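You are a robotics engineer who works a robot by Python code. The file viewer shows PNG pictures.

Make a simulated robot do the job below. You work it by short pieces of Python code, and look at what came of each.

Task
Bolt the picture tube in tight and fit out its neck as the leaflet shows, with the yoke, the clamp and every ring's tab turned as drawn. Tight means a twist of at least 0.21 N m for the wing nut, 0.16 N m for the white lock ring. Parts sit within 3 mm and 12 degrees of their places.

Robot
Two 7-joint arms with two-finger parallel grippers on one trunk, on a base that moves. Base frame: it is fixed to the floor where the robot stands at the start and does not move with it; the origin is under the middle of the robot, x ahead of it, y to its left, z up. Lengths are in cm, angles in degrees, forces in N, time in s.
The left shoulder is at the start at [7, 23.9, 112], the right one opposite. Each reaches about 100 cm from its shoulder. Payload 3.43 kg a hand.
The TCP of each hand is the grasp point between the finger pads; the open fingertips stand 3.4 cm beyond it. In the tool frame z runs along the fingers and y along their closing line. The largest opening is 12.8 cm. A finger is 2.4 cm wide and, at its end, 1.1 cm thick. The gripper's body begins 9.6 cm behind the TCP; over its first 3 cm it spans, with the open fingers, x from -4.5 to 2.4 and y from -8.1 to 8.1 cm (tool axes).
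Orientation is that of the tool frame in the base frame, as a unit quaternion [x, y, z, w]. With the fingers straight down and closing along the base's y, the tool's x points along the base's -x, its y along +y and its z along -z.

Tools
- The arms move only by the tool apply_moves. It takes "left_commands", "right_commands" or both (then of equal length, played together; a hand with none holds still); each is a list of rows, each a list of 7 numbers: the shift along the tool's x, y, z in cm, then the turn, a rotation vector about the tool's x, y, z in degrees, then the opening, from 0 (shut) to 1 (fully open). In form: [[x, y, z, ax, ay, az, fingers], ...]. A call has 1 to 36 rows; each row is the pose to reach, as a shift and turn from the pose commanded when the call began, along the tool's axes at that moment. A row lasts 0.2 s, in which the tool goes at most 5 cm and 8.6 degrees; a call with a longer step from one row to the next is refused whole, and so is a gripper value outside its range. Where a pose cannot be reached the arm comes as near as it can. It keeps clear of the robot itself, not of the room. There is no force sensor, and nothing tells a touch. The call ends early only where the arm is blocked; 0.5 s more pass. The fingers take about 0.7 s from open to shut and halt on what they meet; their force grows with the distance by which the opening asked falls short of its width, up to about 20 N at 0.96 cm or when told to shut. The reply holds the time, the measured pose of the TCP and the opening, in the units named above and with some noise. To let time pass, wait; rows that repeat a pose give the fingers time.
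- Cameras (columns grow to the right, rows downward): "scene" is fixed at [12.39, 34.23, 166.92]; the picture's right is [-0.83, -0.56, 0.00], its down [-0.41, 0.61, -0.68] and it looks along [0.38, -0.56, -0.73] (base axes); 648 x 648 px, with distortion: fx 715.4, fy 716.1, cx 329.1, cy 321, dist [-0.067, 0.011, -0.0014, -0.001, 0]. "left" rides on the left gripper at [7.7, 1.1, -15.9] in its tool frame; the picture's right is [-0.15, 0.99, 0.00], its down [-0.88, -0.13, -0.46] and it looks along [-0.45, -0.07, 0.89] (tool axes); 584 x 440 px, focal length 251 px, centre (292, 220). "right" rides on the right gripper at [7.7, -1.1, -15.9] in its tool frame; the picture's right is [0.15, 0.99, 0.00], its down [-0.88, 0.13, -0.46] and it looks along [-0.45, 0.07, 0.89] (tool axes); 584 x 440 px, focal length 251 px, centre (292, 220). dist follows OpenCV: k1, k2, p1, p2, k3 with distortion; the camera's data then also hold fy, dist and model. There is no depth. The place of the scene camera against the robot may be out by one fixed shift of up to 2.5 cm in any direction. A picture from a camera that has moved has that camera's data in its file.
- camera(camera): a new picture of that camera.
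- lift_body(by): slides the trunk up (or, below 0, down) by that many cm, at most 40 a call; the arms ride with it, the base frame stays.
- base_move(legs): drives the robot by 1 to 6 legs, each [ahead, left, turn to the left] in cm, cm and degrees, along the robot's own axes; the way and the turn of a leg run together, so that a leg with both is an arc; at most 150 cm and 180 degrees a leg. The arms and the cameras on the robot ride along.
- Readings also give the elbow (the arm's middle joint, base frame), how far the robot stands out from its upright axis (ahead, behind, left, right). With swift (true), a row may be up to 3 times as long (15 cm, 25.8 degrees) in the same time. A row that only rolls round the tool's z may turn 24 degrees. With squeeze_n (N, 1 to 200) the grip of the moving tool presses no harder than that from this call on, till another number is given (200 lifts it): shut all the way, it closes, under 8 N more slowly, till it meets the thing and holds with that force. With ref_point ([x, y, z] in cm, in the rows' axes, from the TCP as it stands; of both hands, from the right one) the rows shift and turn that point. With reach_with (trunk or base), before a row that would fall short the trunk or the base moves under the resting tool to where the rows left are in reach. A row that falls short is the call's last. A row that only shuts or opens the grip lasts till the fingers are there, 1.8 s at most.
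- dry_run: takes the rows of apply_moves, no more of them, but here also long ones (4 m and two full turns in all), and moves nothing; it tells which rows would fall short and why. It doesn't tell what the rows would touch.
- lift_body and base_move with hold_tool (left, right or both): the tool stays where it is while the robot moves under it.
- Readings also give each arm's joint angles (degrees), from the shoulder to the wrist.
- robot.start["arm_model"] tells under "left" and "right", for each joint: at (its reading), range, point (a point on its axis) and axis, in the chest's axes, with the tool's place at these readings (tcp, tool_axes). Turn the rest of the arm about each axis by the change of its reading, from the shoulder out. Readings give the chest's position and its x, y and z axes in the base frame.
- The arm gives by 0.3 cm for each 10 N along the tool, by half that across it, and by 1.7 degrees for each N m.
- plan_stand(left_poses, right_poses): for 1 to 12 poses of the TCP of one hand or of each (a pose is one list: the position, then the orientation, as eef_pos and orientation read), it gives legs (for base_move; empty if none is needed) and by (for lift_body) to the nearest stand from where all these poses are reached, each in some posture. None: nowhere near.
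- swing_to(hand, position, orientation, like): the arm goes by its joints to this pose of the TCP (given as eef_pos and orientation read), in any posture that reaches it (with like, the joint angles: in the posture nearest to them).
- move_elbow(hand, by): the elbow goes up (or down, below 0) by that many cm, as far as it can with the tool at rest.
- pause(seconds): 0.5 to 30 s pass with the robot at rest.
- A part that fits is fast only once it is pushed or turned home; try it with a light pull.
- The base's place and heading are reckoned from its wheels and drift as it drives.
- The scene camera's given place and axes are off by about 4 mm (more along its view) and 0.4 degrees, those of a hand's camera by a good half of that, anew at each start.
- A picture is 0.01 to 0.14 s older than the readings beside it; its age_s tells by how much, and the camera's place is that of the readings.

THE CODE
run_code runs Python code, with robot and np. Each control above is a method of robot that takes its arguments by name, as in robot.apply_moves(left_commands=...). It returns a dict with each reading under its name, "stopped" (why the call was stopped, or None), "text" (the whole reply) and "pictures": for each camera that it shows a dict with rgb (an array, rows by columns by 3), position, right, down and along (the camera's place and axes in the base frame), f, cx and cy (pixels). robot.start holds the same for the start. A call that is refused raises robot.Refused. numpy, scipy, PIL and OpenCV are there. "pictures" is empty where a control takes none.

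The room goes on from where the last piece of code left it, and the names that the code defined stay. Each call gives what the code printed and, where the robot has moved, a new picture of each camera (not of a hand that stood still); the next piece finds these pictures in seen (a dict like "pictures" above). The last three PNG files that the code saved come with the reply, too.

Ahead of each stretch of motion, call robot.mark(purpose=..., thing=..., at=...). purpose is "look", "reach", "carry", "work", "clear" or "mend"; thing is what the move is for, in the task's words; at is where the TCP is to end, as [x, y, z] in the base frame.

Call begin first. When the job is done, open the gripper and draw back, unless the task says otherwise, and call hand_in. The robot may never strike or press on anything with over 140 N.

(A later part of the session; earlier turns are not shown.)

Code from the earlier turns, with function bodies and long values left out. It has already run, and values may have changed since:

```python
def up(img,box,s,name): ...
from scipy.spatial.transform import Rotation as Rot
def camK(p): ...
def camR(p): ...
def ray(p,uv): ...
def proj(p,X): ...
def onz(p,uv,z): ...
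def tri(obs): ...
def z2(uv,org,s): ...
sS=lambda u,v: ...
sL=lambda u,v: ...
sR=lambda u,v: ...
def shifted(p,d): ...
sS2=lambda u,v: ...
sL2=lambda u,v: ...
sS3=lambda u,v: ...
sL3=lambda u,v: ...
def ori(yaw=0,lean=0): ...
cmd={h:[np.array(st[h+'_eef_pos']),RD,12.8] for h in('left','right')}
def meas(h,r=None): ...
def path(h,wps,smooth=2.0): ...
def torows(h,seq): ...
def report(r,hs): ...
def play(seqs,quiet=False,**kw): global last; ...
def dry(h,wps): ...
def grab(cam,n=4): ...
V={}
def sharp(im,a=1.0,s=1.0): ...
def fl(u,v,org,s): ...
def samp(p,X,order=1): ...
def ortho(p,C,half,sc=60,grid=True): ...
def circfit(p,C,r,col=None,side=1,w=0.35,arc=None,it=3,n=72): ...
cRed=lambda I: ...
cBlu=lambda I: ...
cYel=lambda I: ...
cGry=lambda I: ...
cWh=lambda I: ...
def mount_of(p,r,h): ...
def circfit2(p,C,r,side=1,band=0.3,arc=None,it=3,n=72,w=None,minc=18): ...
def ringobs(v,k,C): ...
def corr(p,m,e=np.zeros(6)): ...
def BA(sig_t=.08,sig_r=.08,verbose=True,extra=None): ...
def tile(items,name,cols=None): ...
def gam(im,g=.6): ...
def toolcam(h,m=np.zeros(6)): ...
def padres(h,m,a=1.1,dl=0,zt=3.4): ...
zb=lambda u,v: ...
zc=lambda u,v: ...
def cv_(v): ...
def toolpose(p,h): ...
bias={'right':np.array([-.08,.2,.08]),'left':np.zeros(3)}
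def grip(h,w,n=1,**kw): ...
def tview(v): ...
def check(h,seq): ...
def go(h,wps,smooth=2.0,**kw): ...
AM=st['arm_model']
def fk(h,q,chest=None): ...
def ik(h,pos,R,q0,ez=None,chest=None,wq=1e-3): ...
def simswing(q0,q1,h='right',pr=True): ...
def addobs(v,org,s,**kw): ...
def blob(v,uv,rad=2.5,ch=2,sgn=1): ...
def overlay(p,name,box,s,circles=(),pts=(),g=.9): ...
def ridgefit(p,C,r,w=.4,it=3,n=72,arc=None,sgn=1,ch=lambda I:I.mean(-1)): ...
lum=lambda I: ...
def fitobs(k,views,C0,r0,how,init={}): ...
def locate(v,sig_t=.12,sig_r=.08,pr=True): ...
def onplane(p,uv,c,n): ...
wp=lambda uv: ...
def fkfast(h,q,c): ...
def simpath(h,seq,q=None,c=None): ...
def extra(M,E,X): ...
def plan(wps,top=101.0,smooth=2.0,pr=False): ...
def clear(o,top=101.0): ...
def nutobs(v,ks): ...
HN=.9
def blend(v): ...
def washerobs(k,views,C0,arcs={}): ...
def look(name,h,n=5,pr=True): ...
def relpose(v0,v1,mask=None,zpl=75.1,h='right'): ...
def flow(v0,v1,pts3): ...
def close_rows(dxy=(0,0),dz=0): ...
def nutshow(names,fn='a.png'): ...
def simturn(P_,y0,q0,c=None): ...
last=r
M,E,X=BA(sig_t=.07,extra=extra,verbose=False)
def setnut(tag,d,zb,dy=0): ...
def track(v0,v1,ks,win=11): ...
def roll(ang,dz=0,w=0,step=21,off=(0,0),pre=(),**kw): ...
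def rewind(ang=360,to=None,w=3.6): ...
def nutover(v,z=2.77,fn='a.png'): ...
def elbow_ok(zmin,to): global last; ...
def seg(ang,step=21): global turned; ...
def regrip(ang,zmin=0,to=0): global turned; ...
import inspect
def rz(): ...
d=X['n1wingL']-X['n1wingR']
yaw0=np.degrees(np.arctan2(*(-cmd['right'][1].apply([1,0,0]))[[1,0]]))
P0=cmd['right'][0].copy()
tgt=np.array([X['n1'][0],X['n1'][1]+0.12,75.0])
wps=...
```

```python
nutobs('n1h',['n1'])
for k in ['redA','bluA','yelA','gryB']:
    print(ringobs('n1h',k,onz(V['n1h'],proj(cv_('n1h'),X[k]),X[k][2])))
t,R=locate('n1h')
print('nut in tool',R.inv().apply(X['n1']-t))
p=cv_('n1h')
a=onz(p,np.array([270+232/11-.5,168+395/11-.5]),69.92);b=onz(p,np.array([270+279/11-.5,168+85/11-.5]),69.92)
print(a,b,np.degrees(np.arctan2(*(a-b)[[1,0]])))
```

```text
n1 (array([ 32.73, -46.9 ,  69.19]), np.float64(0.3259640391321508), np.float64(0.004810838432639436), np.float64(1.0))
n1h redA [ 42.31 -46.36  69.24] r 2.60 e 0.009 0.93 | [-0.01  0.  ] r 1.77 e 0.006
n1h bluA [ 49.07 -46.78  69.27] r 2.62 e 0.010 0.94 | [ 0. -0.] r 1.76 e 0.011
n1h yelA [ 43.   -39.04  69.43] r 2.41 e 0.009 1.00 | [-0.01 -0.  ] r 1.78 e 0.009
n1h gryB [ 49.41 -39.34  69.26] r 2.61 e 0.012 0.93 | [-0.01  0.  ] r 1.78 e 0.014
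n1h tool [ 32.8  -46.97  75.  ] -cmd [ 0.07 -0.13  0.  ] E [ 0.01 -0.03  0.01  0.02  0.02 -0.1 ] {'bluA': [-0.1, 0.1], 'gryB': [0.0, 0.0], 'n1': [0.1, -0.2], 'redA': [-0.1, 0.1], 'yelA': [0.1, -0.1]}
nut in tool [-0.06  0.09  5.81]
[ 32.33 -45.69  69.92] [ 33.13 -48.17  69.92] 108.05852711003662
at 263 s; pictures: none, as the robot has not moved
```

```python
P=cmd['right'][0].copy();P[2]=71.98;P[:2]+=[-0.02,0.0]
go('right',[(P,ori(107.7),2.5,1.6)])
grip('right',0)
look('n1g','right',3)
nutover('n1g')
```

```text
right pos [ 32.77 -46.88  71.89] err [ 0.05 -0.04 -0.09] rot err [-0.2  -0.28 -0.29] w 2.63 J [69.3, 88.4, -118.1, 100.4, 77.1, -42.1, -89.6] elb [10.33, -50.5, 121.0]
t 264.6 stopped None
right pos [ 32.79 -46.88  71.97] err [ 0.07 -0.04 -0.01] rot err [-0.14 -0.19 -0.29] w 1.24 J [69.3, 88.3, -118.1, 100.2, 77.4, -42.2, -89.8] elb [10.28, -50.34, 120.95]
t 265.1 stopped None
n1g tool [ 32.74 -46.94  71.94] -cmd [ 0.03 -0.1  -0.04] rot-cmd [-0.05 -0.21 -0.18] w 1.24
at 265 s; pictures: scene, right, a.png
```

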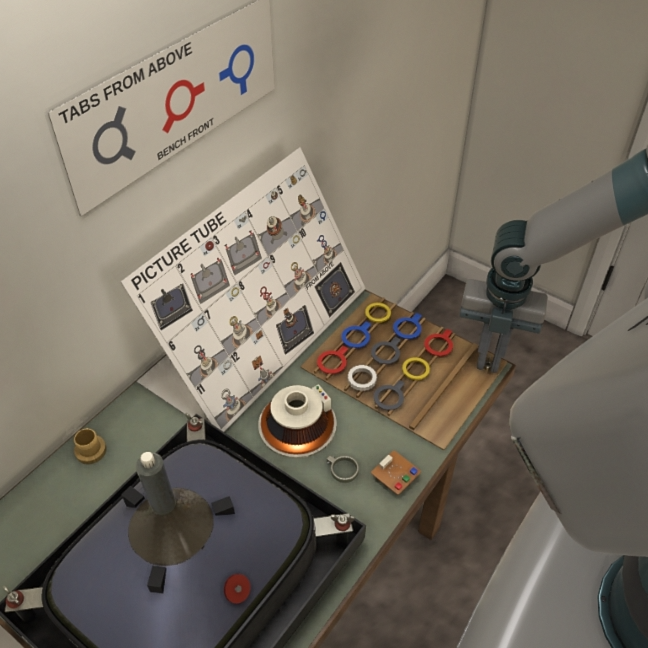

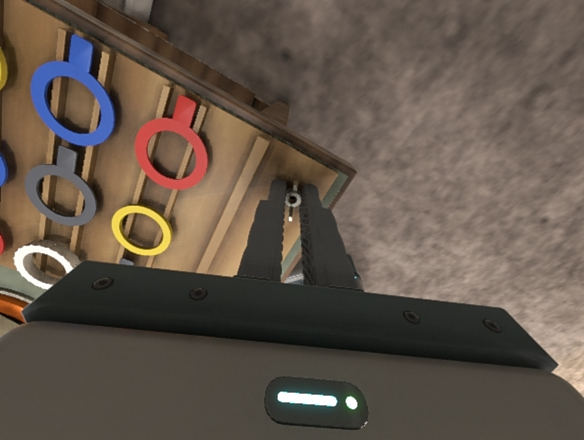

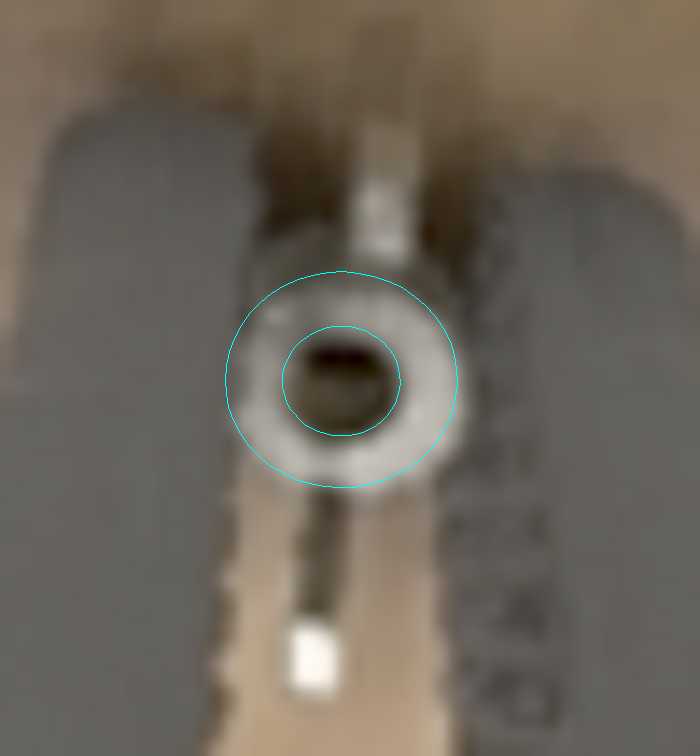

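```python
tv=tview('n1g')
o=circfit(tv,np.array([0,0,2.76]),.32,lum,-1,w=.2);print(o)
o2=circfit(tv,np.array([0,0,2.76]),.65,lum,1,w=.2);print(o2)
print(X['NLtop'])
P0=cmd['right'][0].copy()
for yl in (275,285):
    wps=[(P0+[0,0,3],None,0,2.5),([39,-28,86],ori(130),0,4.5),([42,-6,91],ori(170),0,4.5),([39.5,11,93],ori(215),0,4.5),([37.5,26,90],ori(yl-15),0,4.5),([37.3,28.9,84.5],ori(yl),0,3)]
    plan(wps)
    try: check('right',path('right',wps));print('ok')
    except Exception as e: print(e)
```

```text
(array([-0.06,  0.01,  2.76]), np.float64(0.33677824748252455), np.float64(0.00943982537910254), np.float64(1.0))
(array([-0.04,  0.05,  2.76]), np.float64(0.6306530316727686), np.float64(0.02048218054512746), np.float64(1.0))
[37.23 28.78 77.  ]
rows 27 min clearance upper/fore/hand [5.8 6.8 2.3] Jmin [  70.   -4. -118.  100.   72.  -81. -159.] Jmax [  88.   91. -102.  135.   80.  -43.  -81.] end [  82.   -4. -109.  109.   76.  -76. -159.] [ 49.  -2. 117.]
ok
rows 29 min clearance upper/fore/hand [6.  6.9 2.3] Jmin [  70.   -4. -118.  100.   72.  -82. -168.] Jmax [  88.   91. -102.  135.   81.  -43.  -81.] end [  83.   -4. -109.  109.   77.  -75. -168.] [ 49.  -1. 118.]
ok
at 265 s; pictures: scene
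```

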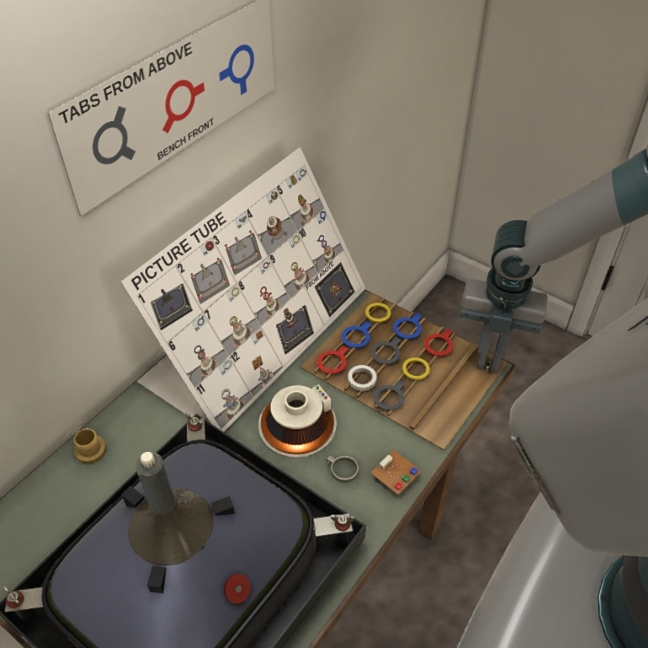

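```python
cN=np.array([-0.05,0.03,2.76]);zN=2.76
print(AM['right']['range'])
yl=282
for a,b,c in [([41,-6,93],[38,11,94.5],[36.5,25,92]),([42,-6,94],[39,11,96],[37,25,93]),([41,-6,92],[37,11,93.5],[36,25,91])]:
    wps=[(P0+[0,0,3],None,0,2.5),([39,-28,87],ori(130),0,4.5),(a,ori(170),0,4.5),(b,ori(215),0,4.5),(c,ori(yl-15),0,4.5),([37.3,28.9,84.5],ori(yl),0,3)]
    plan(wps)
    try: check('right',path('right',wps));print('ok')
    except Exception as e: print(e)
```

```text
[[-66.0, 170.0], [-23.0, 147.0], [-147.0, 147.0], [2.0, 144.0], [-164.0, 164.0], [-115.0, 115.0], [-172.0, 172.0]]
rows 29 min clearance upper/fore/hand [5.8 6.7 4. ] Jmin [  70.   -4. -118.  100.   73.  -83. -166.] Jmax [  89.   91. -101.  138.   82.  -43.  -81.] end [  82.   -4. -109.  109.   76.  -76. -166.] [ 49.  -2. 117.]
ok
rows 30 min clearance upper/fore/hand [5.6 6.6 3.9] Jmin [  70.   -4. -118.  100.   72.  -83. -166.] Jmax [ 90.  91. -99. 137.  84. -43. -82.] end [  82.   -4. -108.  109.   76.  -76. -166.] [ 49.  -2. 117.]
ok
rows 29 min clearance upper/fore/hand [5.9 6.8 4.5] Jmin [  70.   -4. -118.  100.   73.  -83. -166.] Jmax [  88.   91. -102.  138.   81.  -43.  -81.] end [  82.   -4. -109.  109.   76.  -75. -166.] [ 49.  -2. 117.]
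ok
at 265 s; pictures: scene
```

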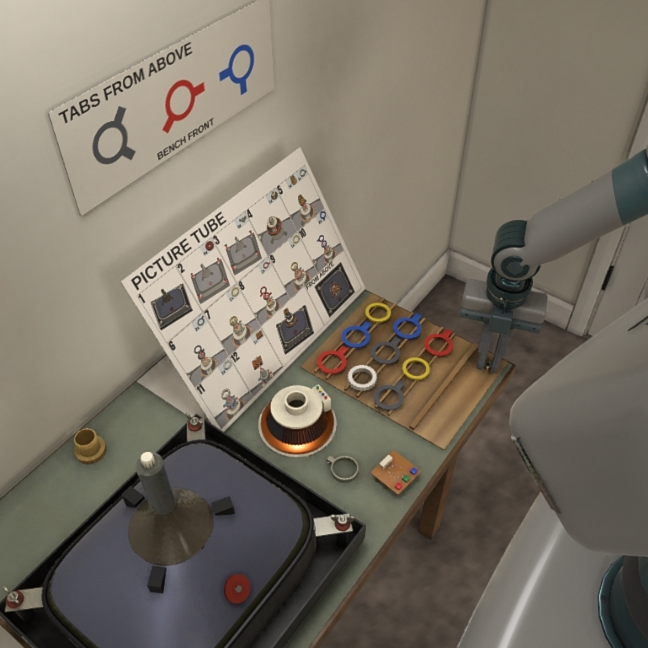

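```python
robot.mark(purpose='carry',thing='wing nut',at=[37.3,28.9,79.5])
a,b,c=[41,-6,92],[37,11,93.5],[36,25,91]
wps=[(P0+[0,0,3],None,0,2.5),([39,-28,87],ori(130),0,4.5),(a,ori(170),0,4.5),(b,ori(215),0,4.5),(c,ori(yl-15),0,4.5),([37.33,28.88,85.0],ori(yl),0,3)]
go('right',wps)
look('NLh','right',4)
print(last["right joints allow a turn about the tool's z of"])
tile([(V['NLh']['rgb'],(250,125,350,225),9)],'a.png')
```

```text
right pos [37.21 28.91 84.91] err [-0.12  0.03 -0.09] rot err [-0.06 -0.25 -0.07] w 1.24 J [85.6, -5.1, -110.4, 110.9, 77.9, -73.2, -163.4] elb [49.41, -0.85, 118.9]
t 272.2 stopped None
NLh tool [37.1  28.84 84.92] -cmd [-0.23 -0.04 -0.08] rot-cmd [-0.1  -0.14 -0.08] w 1.24
[350.0, -10.0]
at 272 s; pictures: scene, right, a.png
```

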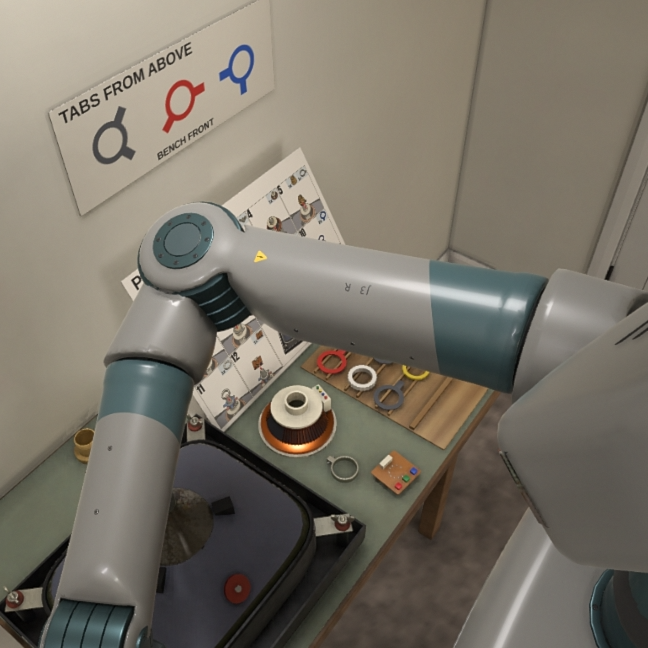

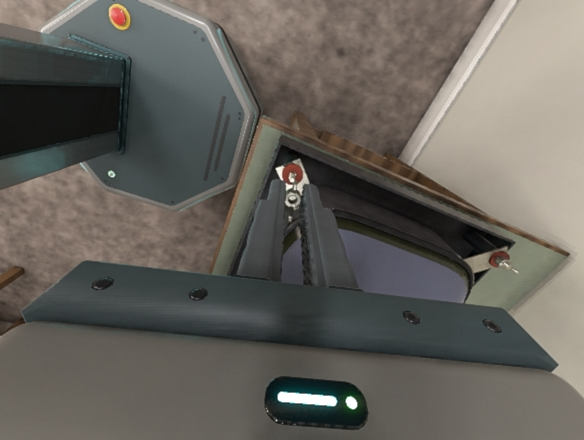

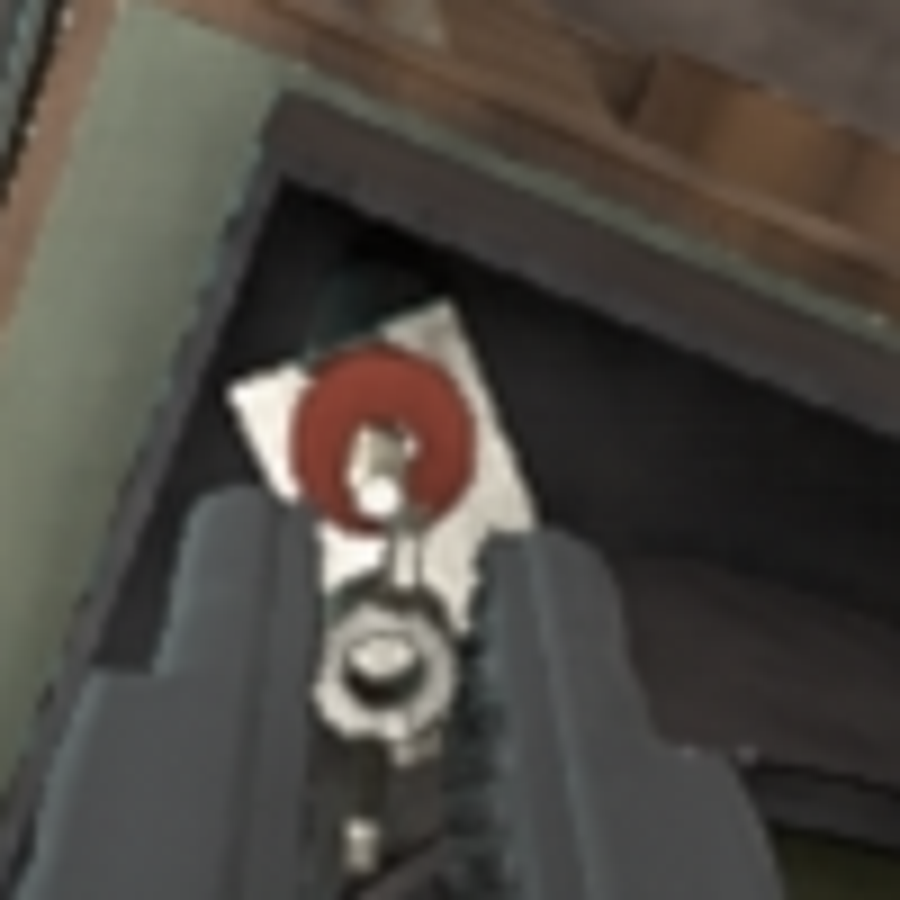

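```python
p=cv_('NLh')
for k in ['NLtop','NLa','NLb','NLbase']: print(k,(proj(p,X[k])-[250,125]+.5)*9-.5)
r=robot.move_elbow(hand='right',by=126.5-last['right_elbow'][2]);last=r
print(r['right_elbow'],r['right_joint angles'],r["right joints allow a turn about the tool's z of"])
look('NLh2','right',5)
tile([(V['NLh2']['rgb'],(250,125,350,225),9)],'a.png')
p=cv_('NLh2')
for k in ['NLtop','NLa','NLb','NLbase']: print(k,(proj(p,X[k])-[250,125]+.5)*9-.5)
```

```text
NLtop [388.77 494.36]
NLa [233.89 385.65]
NLb [459.62 294.47]
NLbase [387.94 443.06]
Traceback (most recent call last):
  File "code119", line 4, in <module>
    print(r['right_elbow'],r['right_joint angles'],r["right joints allow a turn about the tool's z of"])
                                                   ~^^^^^^^^^^^^^^^^^^^^^^^^^^^^^^^^^^^^^^^^^^^^^^^^^^^
KeyError: "right joints allow a turn about the tool's z of"
at 273 s; pictures: scene
```

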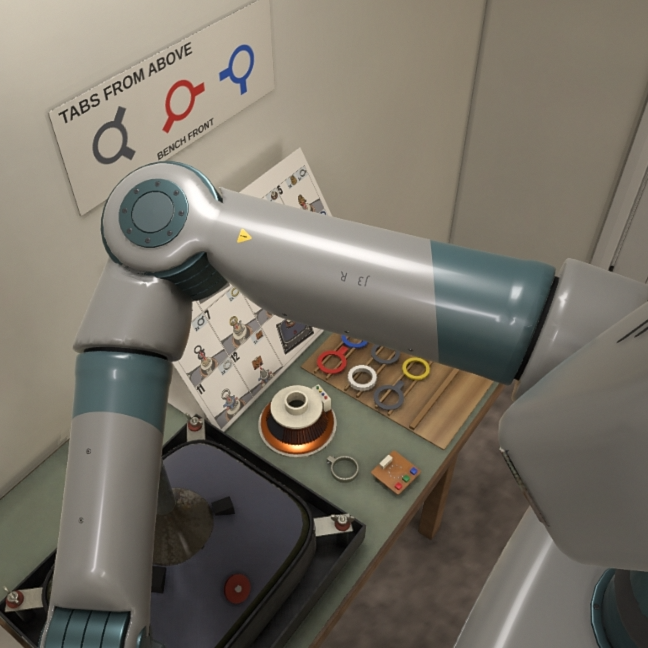

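```python
print(last['right_elbow'],last['right_joint angles'])
addobs('NLh',(250,125),9,NLtop=(378,497),NLa=(226,386),NLb=(447,297))
locate('NLh')
look('NLh2','right',5)
tile([(V['NLh2']['rgb'],(250,125,350,225),9)],'a.png')
p=cv_('NLh2')
for k in ['NLtop','NLa','NLb','NLbase']: print(k,(proj(p,X[k])-[250,125]+.5)*9-.5)
tv=tview('NLh2')
print(circfit(tv,np.array([0,0,2.76]),.32,lum,-1,w=.2),circfit(tv,np.array([0,0,2.76]),.65,lum,1,w=.2))
```

```text
[48.61, 2.15, 125.62] [95.0, -9.4, -119.2, 110.8, 83.1, -60.4, -161.1]
NLh tool [37.19 28.91 84.95] -cmd [-0.14  0.03 -0.05] E [ 0.11 -0.01 -0.04  0.    0.02  0.  ] {'NLa': [-0.2, 0.2], 'NLb': [0.3, -0.1], 'NLtop': [0.0, -0.1]}
NLh2 tool [37.11 28.83 84.92] -cmd [-0.22 -0.05 -0.08] rot-cmd [-0.11 -0.11 -0.1 ] w 1.24
NLtop [388.68 493.05]
NLa [233.79 384.41]
NLb [459.58 293.1 ]
NLbase [387.93 441.82]
(array([-0.  ,  0.01,  2.76]), np.float64(0.3774527452635943), np.float64(0.0074964342025920505), np.float64(0.9722222222222222)) (array([-0.04,  0.02,  2.76]), np.float64(0.6184082568980436), np.float64(0.016411023523417945), np.float64(1.0))
at 273 s; pictures: a.png
```

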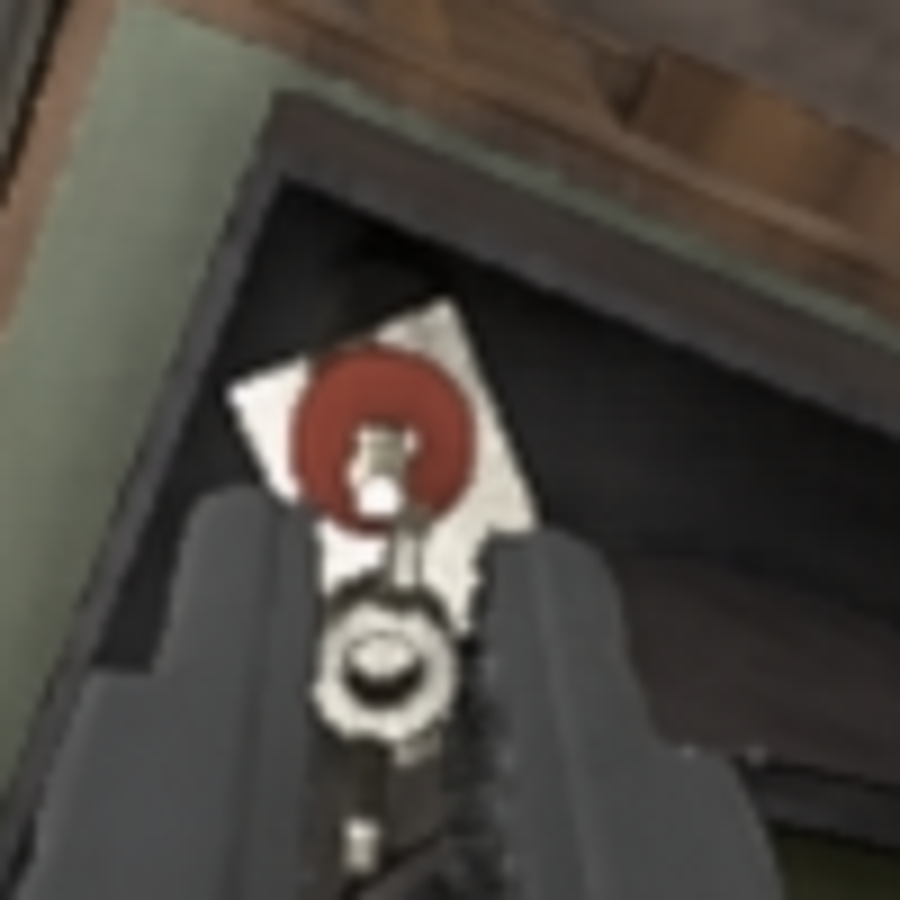

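```python
addobs('NLh2',(250,125),9,NLtop=(378,497),NLa=(226,386),NLb=(447,297))
t,R=locate('NLh2')
ax=t+R.apply(cN+[0,0,HN]);off=X['NLtop']-ax;print(off)
P=cmd['right'][0]+[off[0]*.7,off[1]*.7,0];P[2]=80.95
go('right',[(P,cmd['right'][1],0,1.6)])
look('NLn','right',4)
tile([(V['NLn']['rgb'],(250,135,350,215),10)],'a.png')
p=cv_('NLn')
for k in ['NLtop','NLa','NLb','NLbase']: print(k,(proj(p,X[k])-[250,135]+.5)*10-.5)
```

```text
NLh2 tool [37.2  28.91 84.94] -cmd [-0.13  0.03 -0.06] E [ 0.11 -0.03 -0.04  0.    0.02  0.  ] {'NLa': [-0.2, 0.2], 'NLb': [0.3, -0.1], 'NLtop': [0.0, -0.1]}
[-0.01 -0.08 -4.28]
right pos [37.29 28.73 80.93] err [-0.03 -0.09 -0.02] rot err [-0.06 -0.25 -0.07] w 1.24 J [91.4, -10.3, -123.1, 108.2, 79.4, -58.3, -160.6] elb [49.05, 2.7, 122.73]
t 274.6 stopped None
NLn tool [37.17 28.62 80.86] -cmd [-0.15 -0.2  -0.09] rot-cmd [-0.12 -0.17  0.07] w 1.24
NLtop [436.31 576.93]
NLa [234.91 427.2 ]
NLb [528.88 311.15]
NLbase [434.83 500.52]
at 275 s; pictures: scene, right, a.png
```

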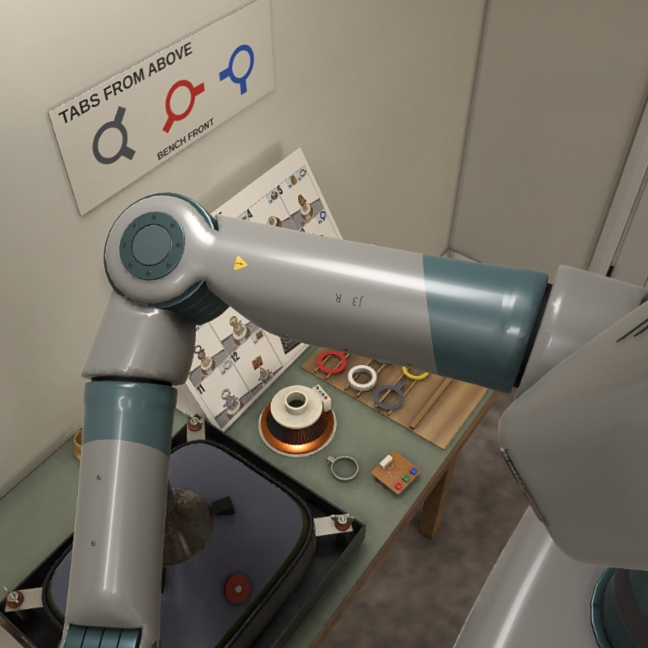

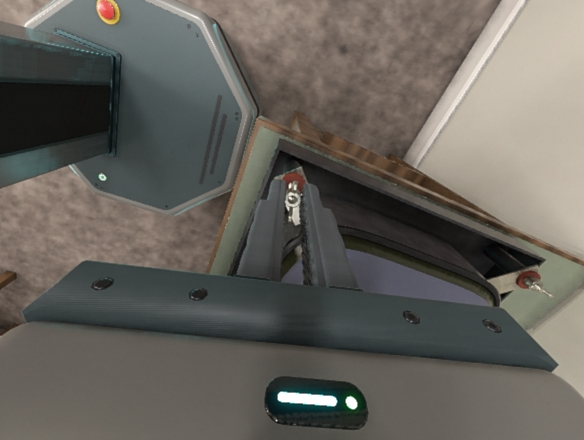

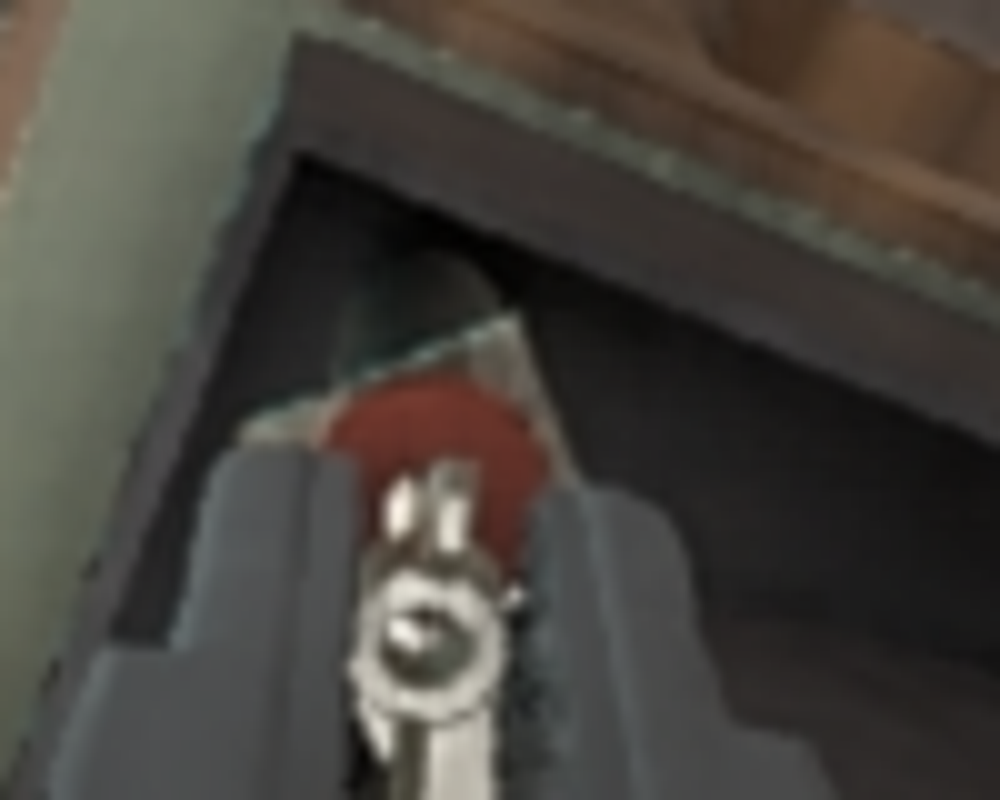

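```python
addobs('NLn',(250,135),10,NLa=(229,428),NLb=(519,311))
t,R=locate('NLn')
ax=t+R.apply(cN+[0,0,HN]);off=X['NLtop']-ax;print(off)
```

```text
NLn tool [37.23 28.66 80.89] -cmd [-0.09 -0.17 -0.06] E [ 0.06  0.   -0.04  0.    0.01  0.01] {'NLa': [-0.2, -0.1], 'NLb': [0.2, 0.1]}
[-0.05  0.17 -0.23]
at 275 s; pictures: none, as the robot has not moved
```

```python
P=cmd['right'][0]+[-0.02,0.11,-0.1]
go('right',[(P,cmd['right'][1],0,1)])
look('NLn2','right',4)
tile([(V['NLn2']['rgb'],(250,135,350,215),10)],'a.png')
```

```text
right pos [37.25 28.78 80.62] err [-0.05 -0.15 -0.23] rot err [-0.06 -0.25 -0.07] w 1.24 J [91.2, -10.4, -123.1, 108.1, 79.3, -58.2, -160.7] elb [48.67, 2.95, 122.83]
t 275.3 stopped None
NLn2 tool [37.25 28.68 80.67] -cmd [-0.05 -0.26 -0.18] rot-cmd [ 0.01 -0.27  0.06] w 1.24
at 275 s; pictures: scene, a.png
```

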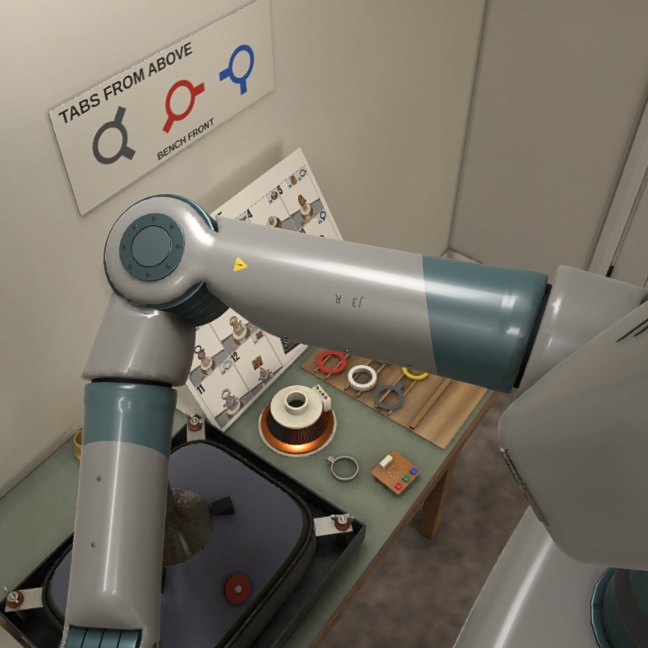

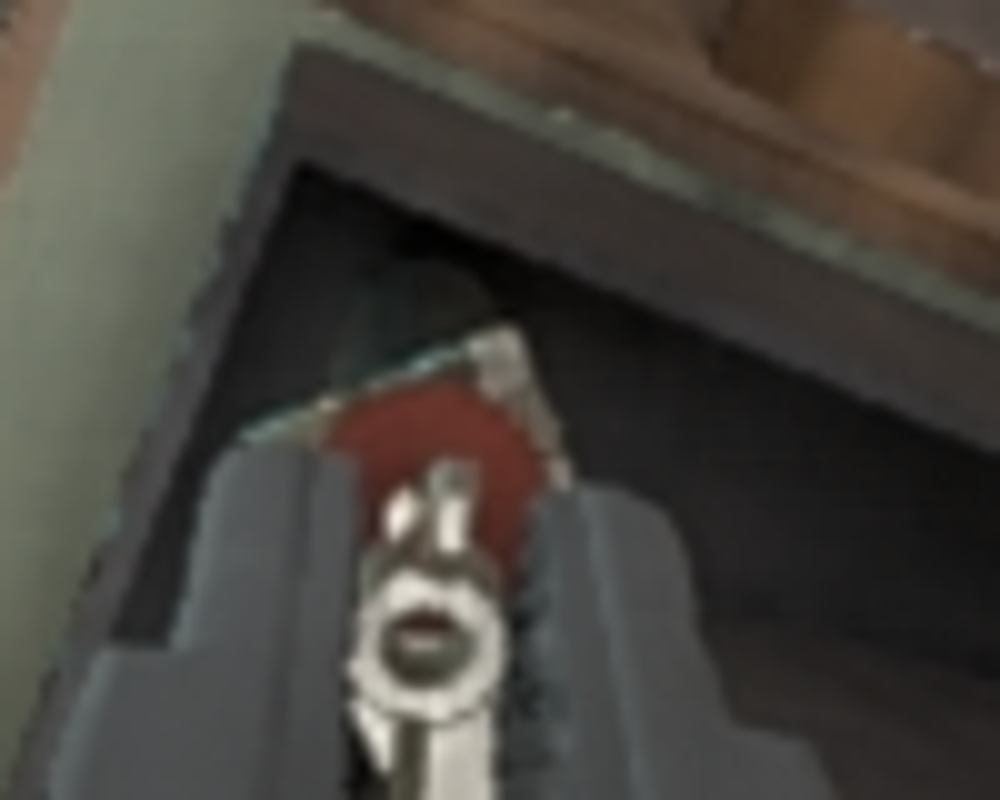

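```python
addobs('NLn2',(250,135),10,NLb=(516,320))
t,R=locate('NLn2')
ax=t+R.apply(cN+[0,0,HN]);off=X['NLtop']-ax;print(off)
```

```text
NLn2 tool [37.26 28.68 80.67] -cmd [-0.04 -0.26 -0.18] E [ 0.01  0.    0.   -0.    0.    0.  ] {'NLb': [0.0, 0.0]}
[-0.08  0.14 -0.01]
at 275 s; pictures: none, as the robot has not moved
```

```python
P=cmd['right'][0]+[-0.05,0.09,0.0]
go('right',[(P,cmd['right'][1],0,1)])
look('NLn3','right',4)
tile([(V['NLn3']['rgb'],(250,135,350,215),10)],'a.png')
track('NLn2','NLn3',['NLb'])
t,R=locate('NLn3')
ax=t+R.apply(cN+[0,0,HN]);off=X['NLtop']-ax;print(off)
```

```text
right pos [37.13 29.   80.85] err [-0.12 -0.02 -0.  ] rot err [-0.06 -0.25 -0.07] w 1.24 J [91.2, -10.6, -123.0, 108.0, 79.4, -58.3, -160.6] elb [48.53, 2.64, 122.73]
t 276.0 stopped None
NLn3 tool [37.11 28.85 80.79] -cmd [-0.14 -0.17 -0.06] rot-cmd [-0.07 -0.24  0.01] w 1.24
NLn3 tool [37.2  28.87 80.8 ] -cmd [-0.06 -0.16 -0.05] E [ 0.08  0.02  0.   -0.    0.01  0.  ] {'NLb': [0.0, 0.0]}
[-0.02 -0.04 -0.14]
at 276 s; pictures: scene, a.png
```

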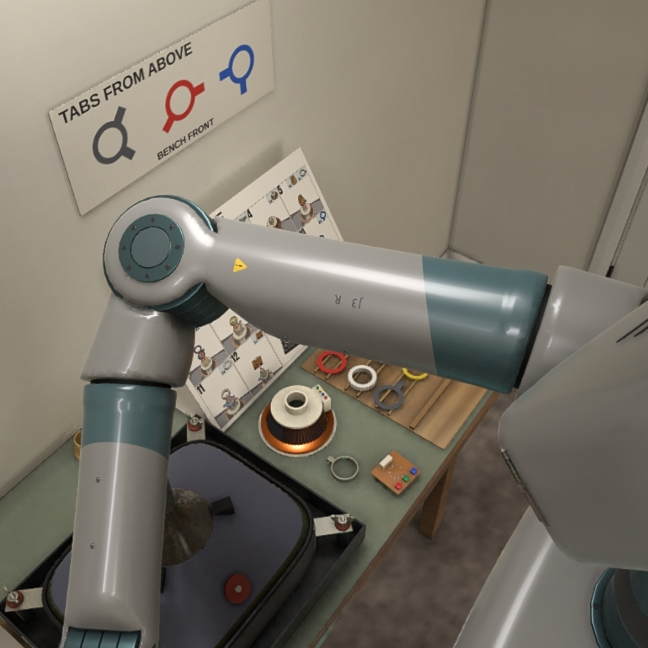

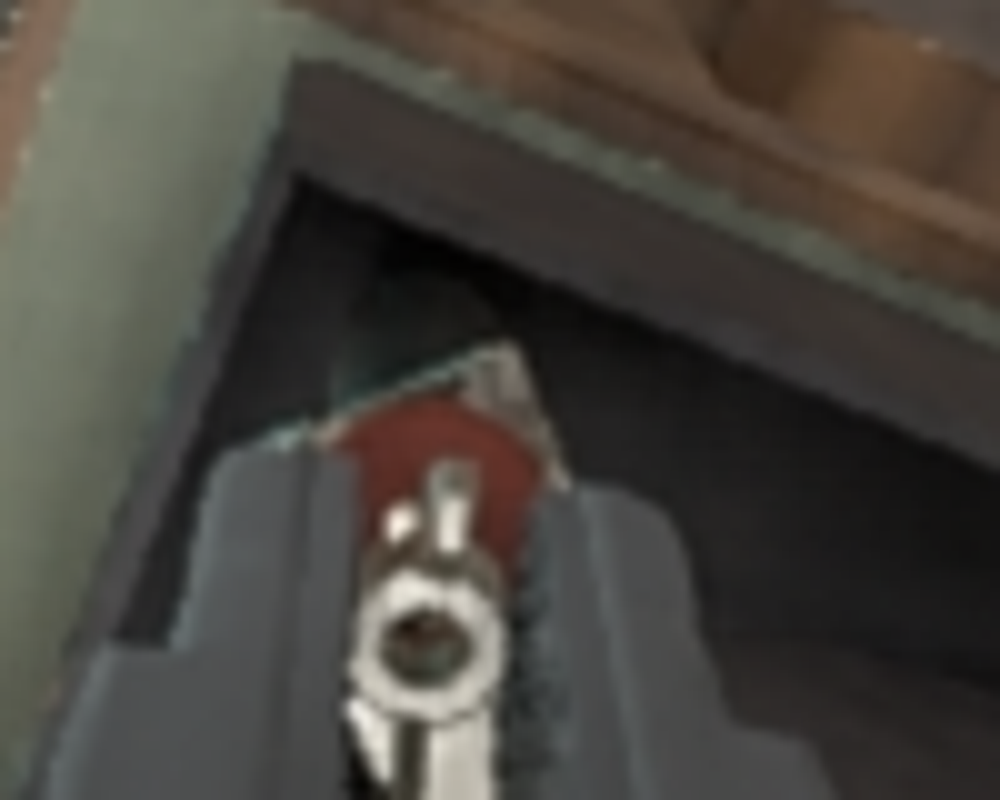

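```python
P=cmd['right'][0].copy(); P[2]=79.48;P[1]-=0.03
go('right',[(P,cmd['right'][1],0,0.35)])
look('NLn4','right',3)
tile([(V['NLn4']['rgb'],(250,135,350,215),10)],'a.png')
```

```text
right pos [37.28 29.02 79.58] err [0.03 0.03 0.1 ] rot err [-0.06 -0.25 -0.07] w 1.25 J [90.0, -11.0, -123.9, 106.9, 78.5, -58.0, -160.6] elb [48.53, 3.11, 122.12]
t 277.3 stopped None
NLn4 tool [37.14 28.9  79.59] -cmd [-0.11 -0.09  0.11] rot-cmd [-0.25 -0.19 -0.14] w 1.25
at 277 s; pictures: scene, right, a.png
```

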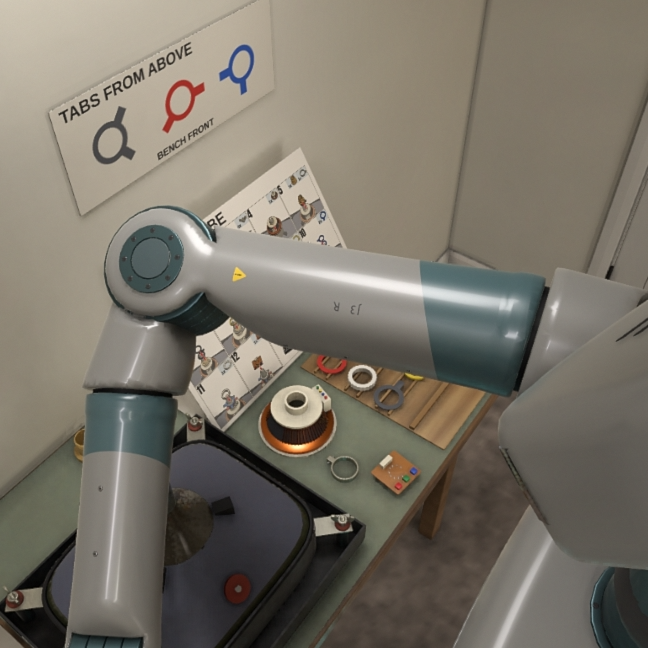

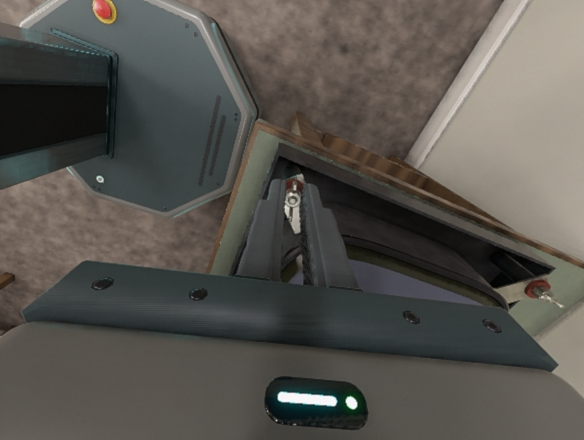

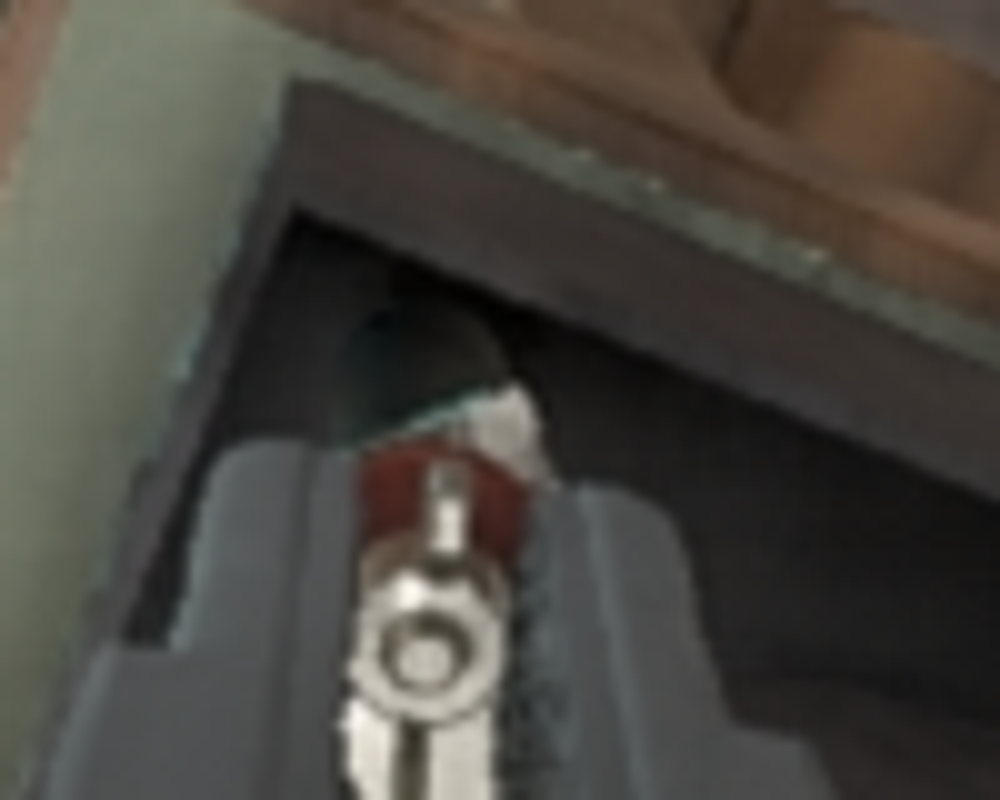

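```python
robot.mark(purpose='work',thing='wing nut',at=[37.25,29.0,79.2])
roll(338,.03,off=cN)
if last['right_elbow'][2]>112:
    P0=cmd['right'][0].copy()
    axis=P0+cmd['right'][1].apply([cN[0],cN[1],0]);print('axis cmd',axis)
    go('right',[(P0+[0,0,0.5],cmd['right'][1],0,0.5)])
    look('NLp','right',2)
    tile([(V['NLp']['rgb'],(250,135,350,215),10)],'a.png')
```

```text
roll 338 pos [37.35 28.83 79.43] err [ 0.11 -0.15 -0.02] rot err [-0.47 -0.14  0.05] w 1.22 J3,7 -87.1 158.2 elb z 97.38 None
at 281 s; pictures: scene, right
```

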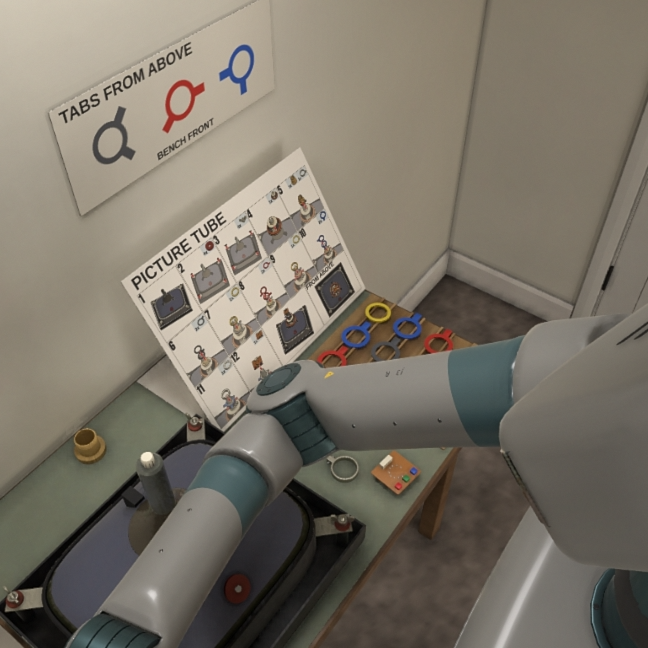

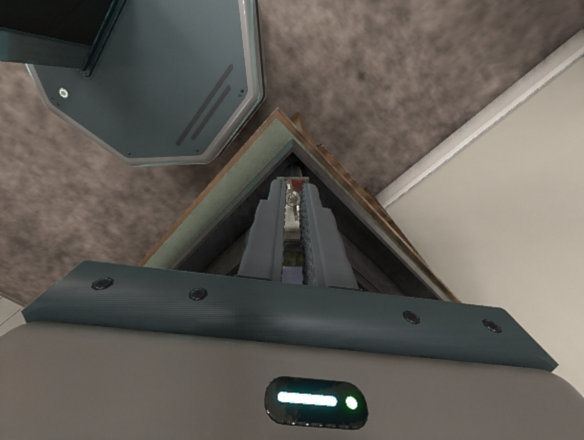

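```python
print(last['right_elbow'],last['right_joint angles'],last['chest position'])
q=np.array(last['right_joint angles']);c=np.array(last['chest position'])
p_,R_,pts,ax_=fkfast('right',q,c)
print(np.round(pts,1))
print('clear now',clear((q,pts,p_,R_)))
# swivel sweep
S=pts[1];Wr=pts[5];El=pts[3];u=(Wr-S)/np.linalg.norm(Wr-S)
for a in range(-90,91,10):
    Q=Rot.from_rotvec(u*np.radians(a));pp=S+Q.apply(pts-S)
    if pp[3][2]>90: print(a,pp[3].round(1),clear((q,pp,p_,R_)).round(1))
look('s_nl','scene',3)
tile([(V['s_nl']['rgb'],(110,430,230,560),6)],'a.png')
print(proj(cv_('s_nl'),X['ntop']),(proj(cv_('s_nl'),X['ntop'])-[110,430]+.5)*6)
```

```text
[40.98, -4.34, 97.38] [52.9, -0.3, -87.1, 106.8, 54.3, -102.9, 158.2] [0.37, 16.31, 123.44]
[[  7.    0.2 123.5]
 [  7.   -7.4 123.5]
 [ 17.3  -7.4 115.8]
 [ 41.4  -4.   97.9]
 [ 41.7   7.2  98.4]
 [ 37.   29.1 103.3]
 [ 37.   29.1  97.8]]
clear now [ 1.86  3.14 16.09]
-90 [ 42.8  14.3 133.1] [18.  14.8 16.1]
-80 [ 45.3  10.9 130.6] [15.1 13.3 16.1]
-70 [ 47.1   7.7 127.4] [12.  11.4 16.1]
-60 [ 48.3   4.7 123.7] [ 8.9  9.1 16.1]
-50 [ 48.8   2.  119.7] [ 5.9  6.6 16.1]
-40 [ 48.6  -0.3 115.3] [ 3.   4.1 16.1]
-30 [ 47.7  -2.  110.8] [ 0.6  1.9 16.1]
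-20 [ 46.2  -3.3 106.4] [-0.5  0.8 16.1]
-10 [ 44.1  -3.9 102. ] [ 0.1  1.4 16.1]
0 [41.4 -4.  97.9] [ 1.9  3.1 16.1]
10 [38.2 -3.5 94.2] [ 3.8  5.1 16.1]
20 [34.7 -2.3 91. ] [ 6.1  7.3 16.1]
[146.43 456.16] [221.57 159.93]
at 281 s; pictures: a.png
```

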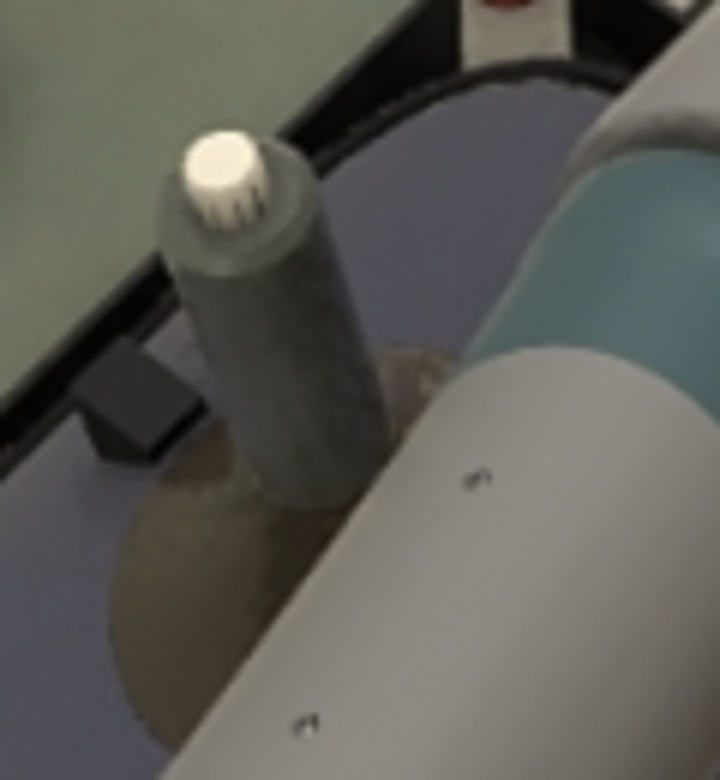

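```python
print(last['trunk travel left (down, up)'])
def sweep(q,c):
    p_,R_,pts,ax_=fkfast('right',q,c);S=pts[1];Wr=pts[5];u=(Wr-S)/np.linalg.norm(Wr-S);out=[]
    for a in range(-90,41,5):
        Q=Rot.from_rotvec(u*np.radians(a));pp=S+Q.apply(pts-S)
        if pp[3][2]>90: out.append(np.r_[a,pp[3],clear((q,pp,p_,R_))[:2]])
    out=np.array(out);return out[np.argmin(out[:,4])].round(1),out[:,5].min().round(1)
q0=np.array(last['right_joint angles']);c0=np.array(last['chest position'])
tgtp=fkfast('right',q0,c0);tp=(tgtp[0],Rot.from_matrix(tgtp[1]),0)
for d in ([0,0,5],[0,0,10],[0,0,15],[0,0,20],[-5,0,0],[-10,0,0],[0,10,0]):
    q=q0.copy();cl=[]
    for f in np.linspace(0.1,1,10):
        o=simpath('right',[tp],q,c0+f*np.array(d))[0];q=o[0];cl.append(clear(o)[0])
    print(d,'q',q.round(0),'elb',o[1][3].round(1),'trans',np.round(cl,1),'worst',sweep(q,c0+d))
```

```text
[-71.6, 22.4]
[0, 0, 5] q [ 50.   0. -90. 102.  50. -98. 155.] elb [ 40.   -4.5 101.1] trans [2.  2.1 2.2 2.3 2.4 2.5 2.7 2.8 2.9 3. ] worst (array([-15. ,  44. ,  -3.8, 106.9,   1. ,   2.2]), np.float64(2.2))
[0, 0, 10] q [ 47.   1. -93.  97.  47. -92. 153.] elb [ 38.5  -4.7 104.4] trans [2.1 2.3 2.5 2.8 3.  3.2 3.4 3.7 3.9 4.2] worst (array([-15. ,  42.6,  -3.6, 109.7,   2.6,   3.7]), np.float64(3.7))
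[0, 0, 15] q [ 44.   0. -95.  90.  44. -87. 150.] elb [ 36.9  -4.4 107.8] trans [2.2 2.5 2.9 3.2 3.6 3.9 4.3 4.7 5.2 5.7] worst (array([-15. ,  41. ,  -3.2, 112.5,   4.5,   5.4]), np.float64(5.4))
[0, 0, 20] q [ 42.  -1. -97.  83.  42. -81. 147.] elb [ 35.3  -3.7 111.4] trans [2.3 2.8 3.2 3.7 4.2 4.8 5.4 6.  6.7 7.5] worst (array([-15. ,  39.2,  -2.4, 115.5,   6.5,   7.2]), np.float64(7.2))
[-5, 0, 0] q [  55.    0.  -85.  100.   56. -100.  152.] elb [37.5 -4.5 99.5] trans [2.1 2.4 2.6 2.9 3.1 3.4 3.6 3.9 4.1 4.4] worst (array([-20. ,  41.8,  -4.1, 107.7,   2.5,   3.6]), np.float64(3.6))
[-10, 0, 0] q [ 58.   0. -84.  93.  57. -97. 145.] elb [ 33.5  -4.5 101. ] trans [2.4 2.9 3.4 3.9 4.4 4.9 5.4 6.  6.5 7. ] worst (array([-20. ,  37.3,  -4.3, 108.8,   5.5,   6.3]), np.float64(6.3))
[0, 10, 0] q [  53.   13.  -87.  120.   55. -103.  158.] elb [41.  -4.1 98. ] trans [1.8 1.8 1.8 1.8 1.8 1.9 1.9 2.  2.  2.1] worst (array([-20. ,  46.3,  -3.2, 107.1,  -0.4,   1. ]), np.float64(1.0))
at 281 s; pictures: none, as the robot has not moved
```

```python
P0=cmd['right'][0].copy()
axis=P0+cmd['right'][1].apply([cN[0],cN[1],0]);print('axis cmd',axis)
go('right',[(P0+[0,0,0.5],cmd['right'][1],0,0.5)])
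rise=meas('right')[0][2]-79.43
print('rise',rise)
if rise<0.25:
    grip('right',3.6)
    r=robot.lift_body(by=15,hold_tool='right');last=r
    print(r['text'])
```

```text
axis cmd [37.29 28.95 79.45]
right pos [37.35 28.84 79.44] err [ 0.11 -0.14 -0.51] rot err [-0.42 -0.3  -0.05] w 1.22 J [52.9, -0.3, -87.1, 107.0, 54.3, -103.0, 158.4] elb [40.98, -4.34, 97.38]
t 282.3 stopped None
rise 0.009999999999990905
right pos [37.18 28.89 79.92] err [-0.06 -0.09 -0.03] rot err [-0.1   0.05 -0.21] w 3.6 J [53.0, -0.3, -86.6, 107.2, 54.8, -103.1, 158.3] elb [41.16, -4.18, 97.66]
t 283.1 stopped None
clock: 285.9
left_eef_pos: [49.77, 56.49, 130.01]
left_orientation: [-0.001, 1.0, 0.0, -0.001]
left_width: 12.8
left_joint angles: [107.7, 67.2, -87.1, 113.7, -75.8, 104.7, -131.5]
left_elbow: [25.76, 78.61, 144.56]
right_eef_pos: [37.2, 28.95, 79.66]
right_orientation: [0.471, 0.882, -0.003, 0.0]
right_width: 3.6
right_joint angles: [44.7, 0.4, -95.1, 90.7, 44.5, -86.7, 150.0]
right_elbow: [36.78, -4.98, 107.67]
trunk travel left (down, up): [-86.6, 7.4]
robot x, y, heading: [0.1, 15.94, 0.1]
stands out: [55.4, 29.9, 69.9, 29.9]
chest position: [0.52, 16.45, 138.4]
chest axes: [[1.0, 0.0006, -0.0033], [-0.0006, 1.0, -0.0021], [0.0033, 0.0021, 1.0]]
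at 286 s; pictures: scene, right, left
```

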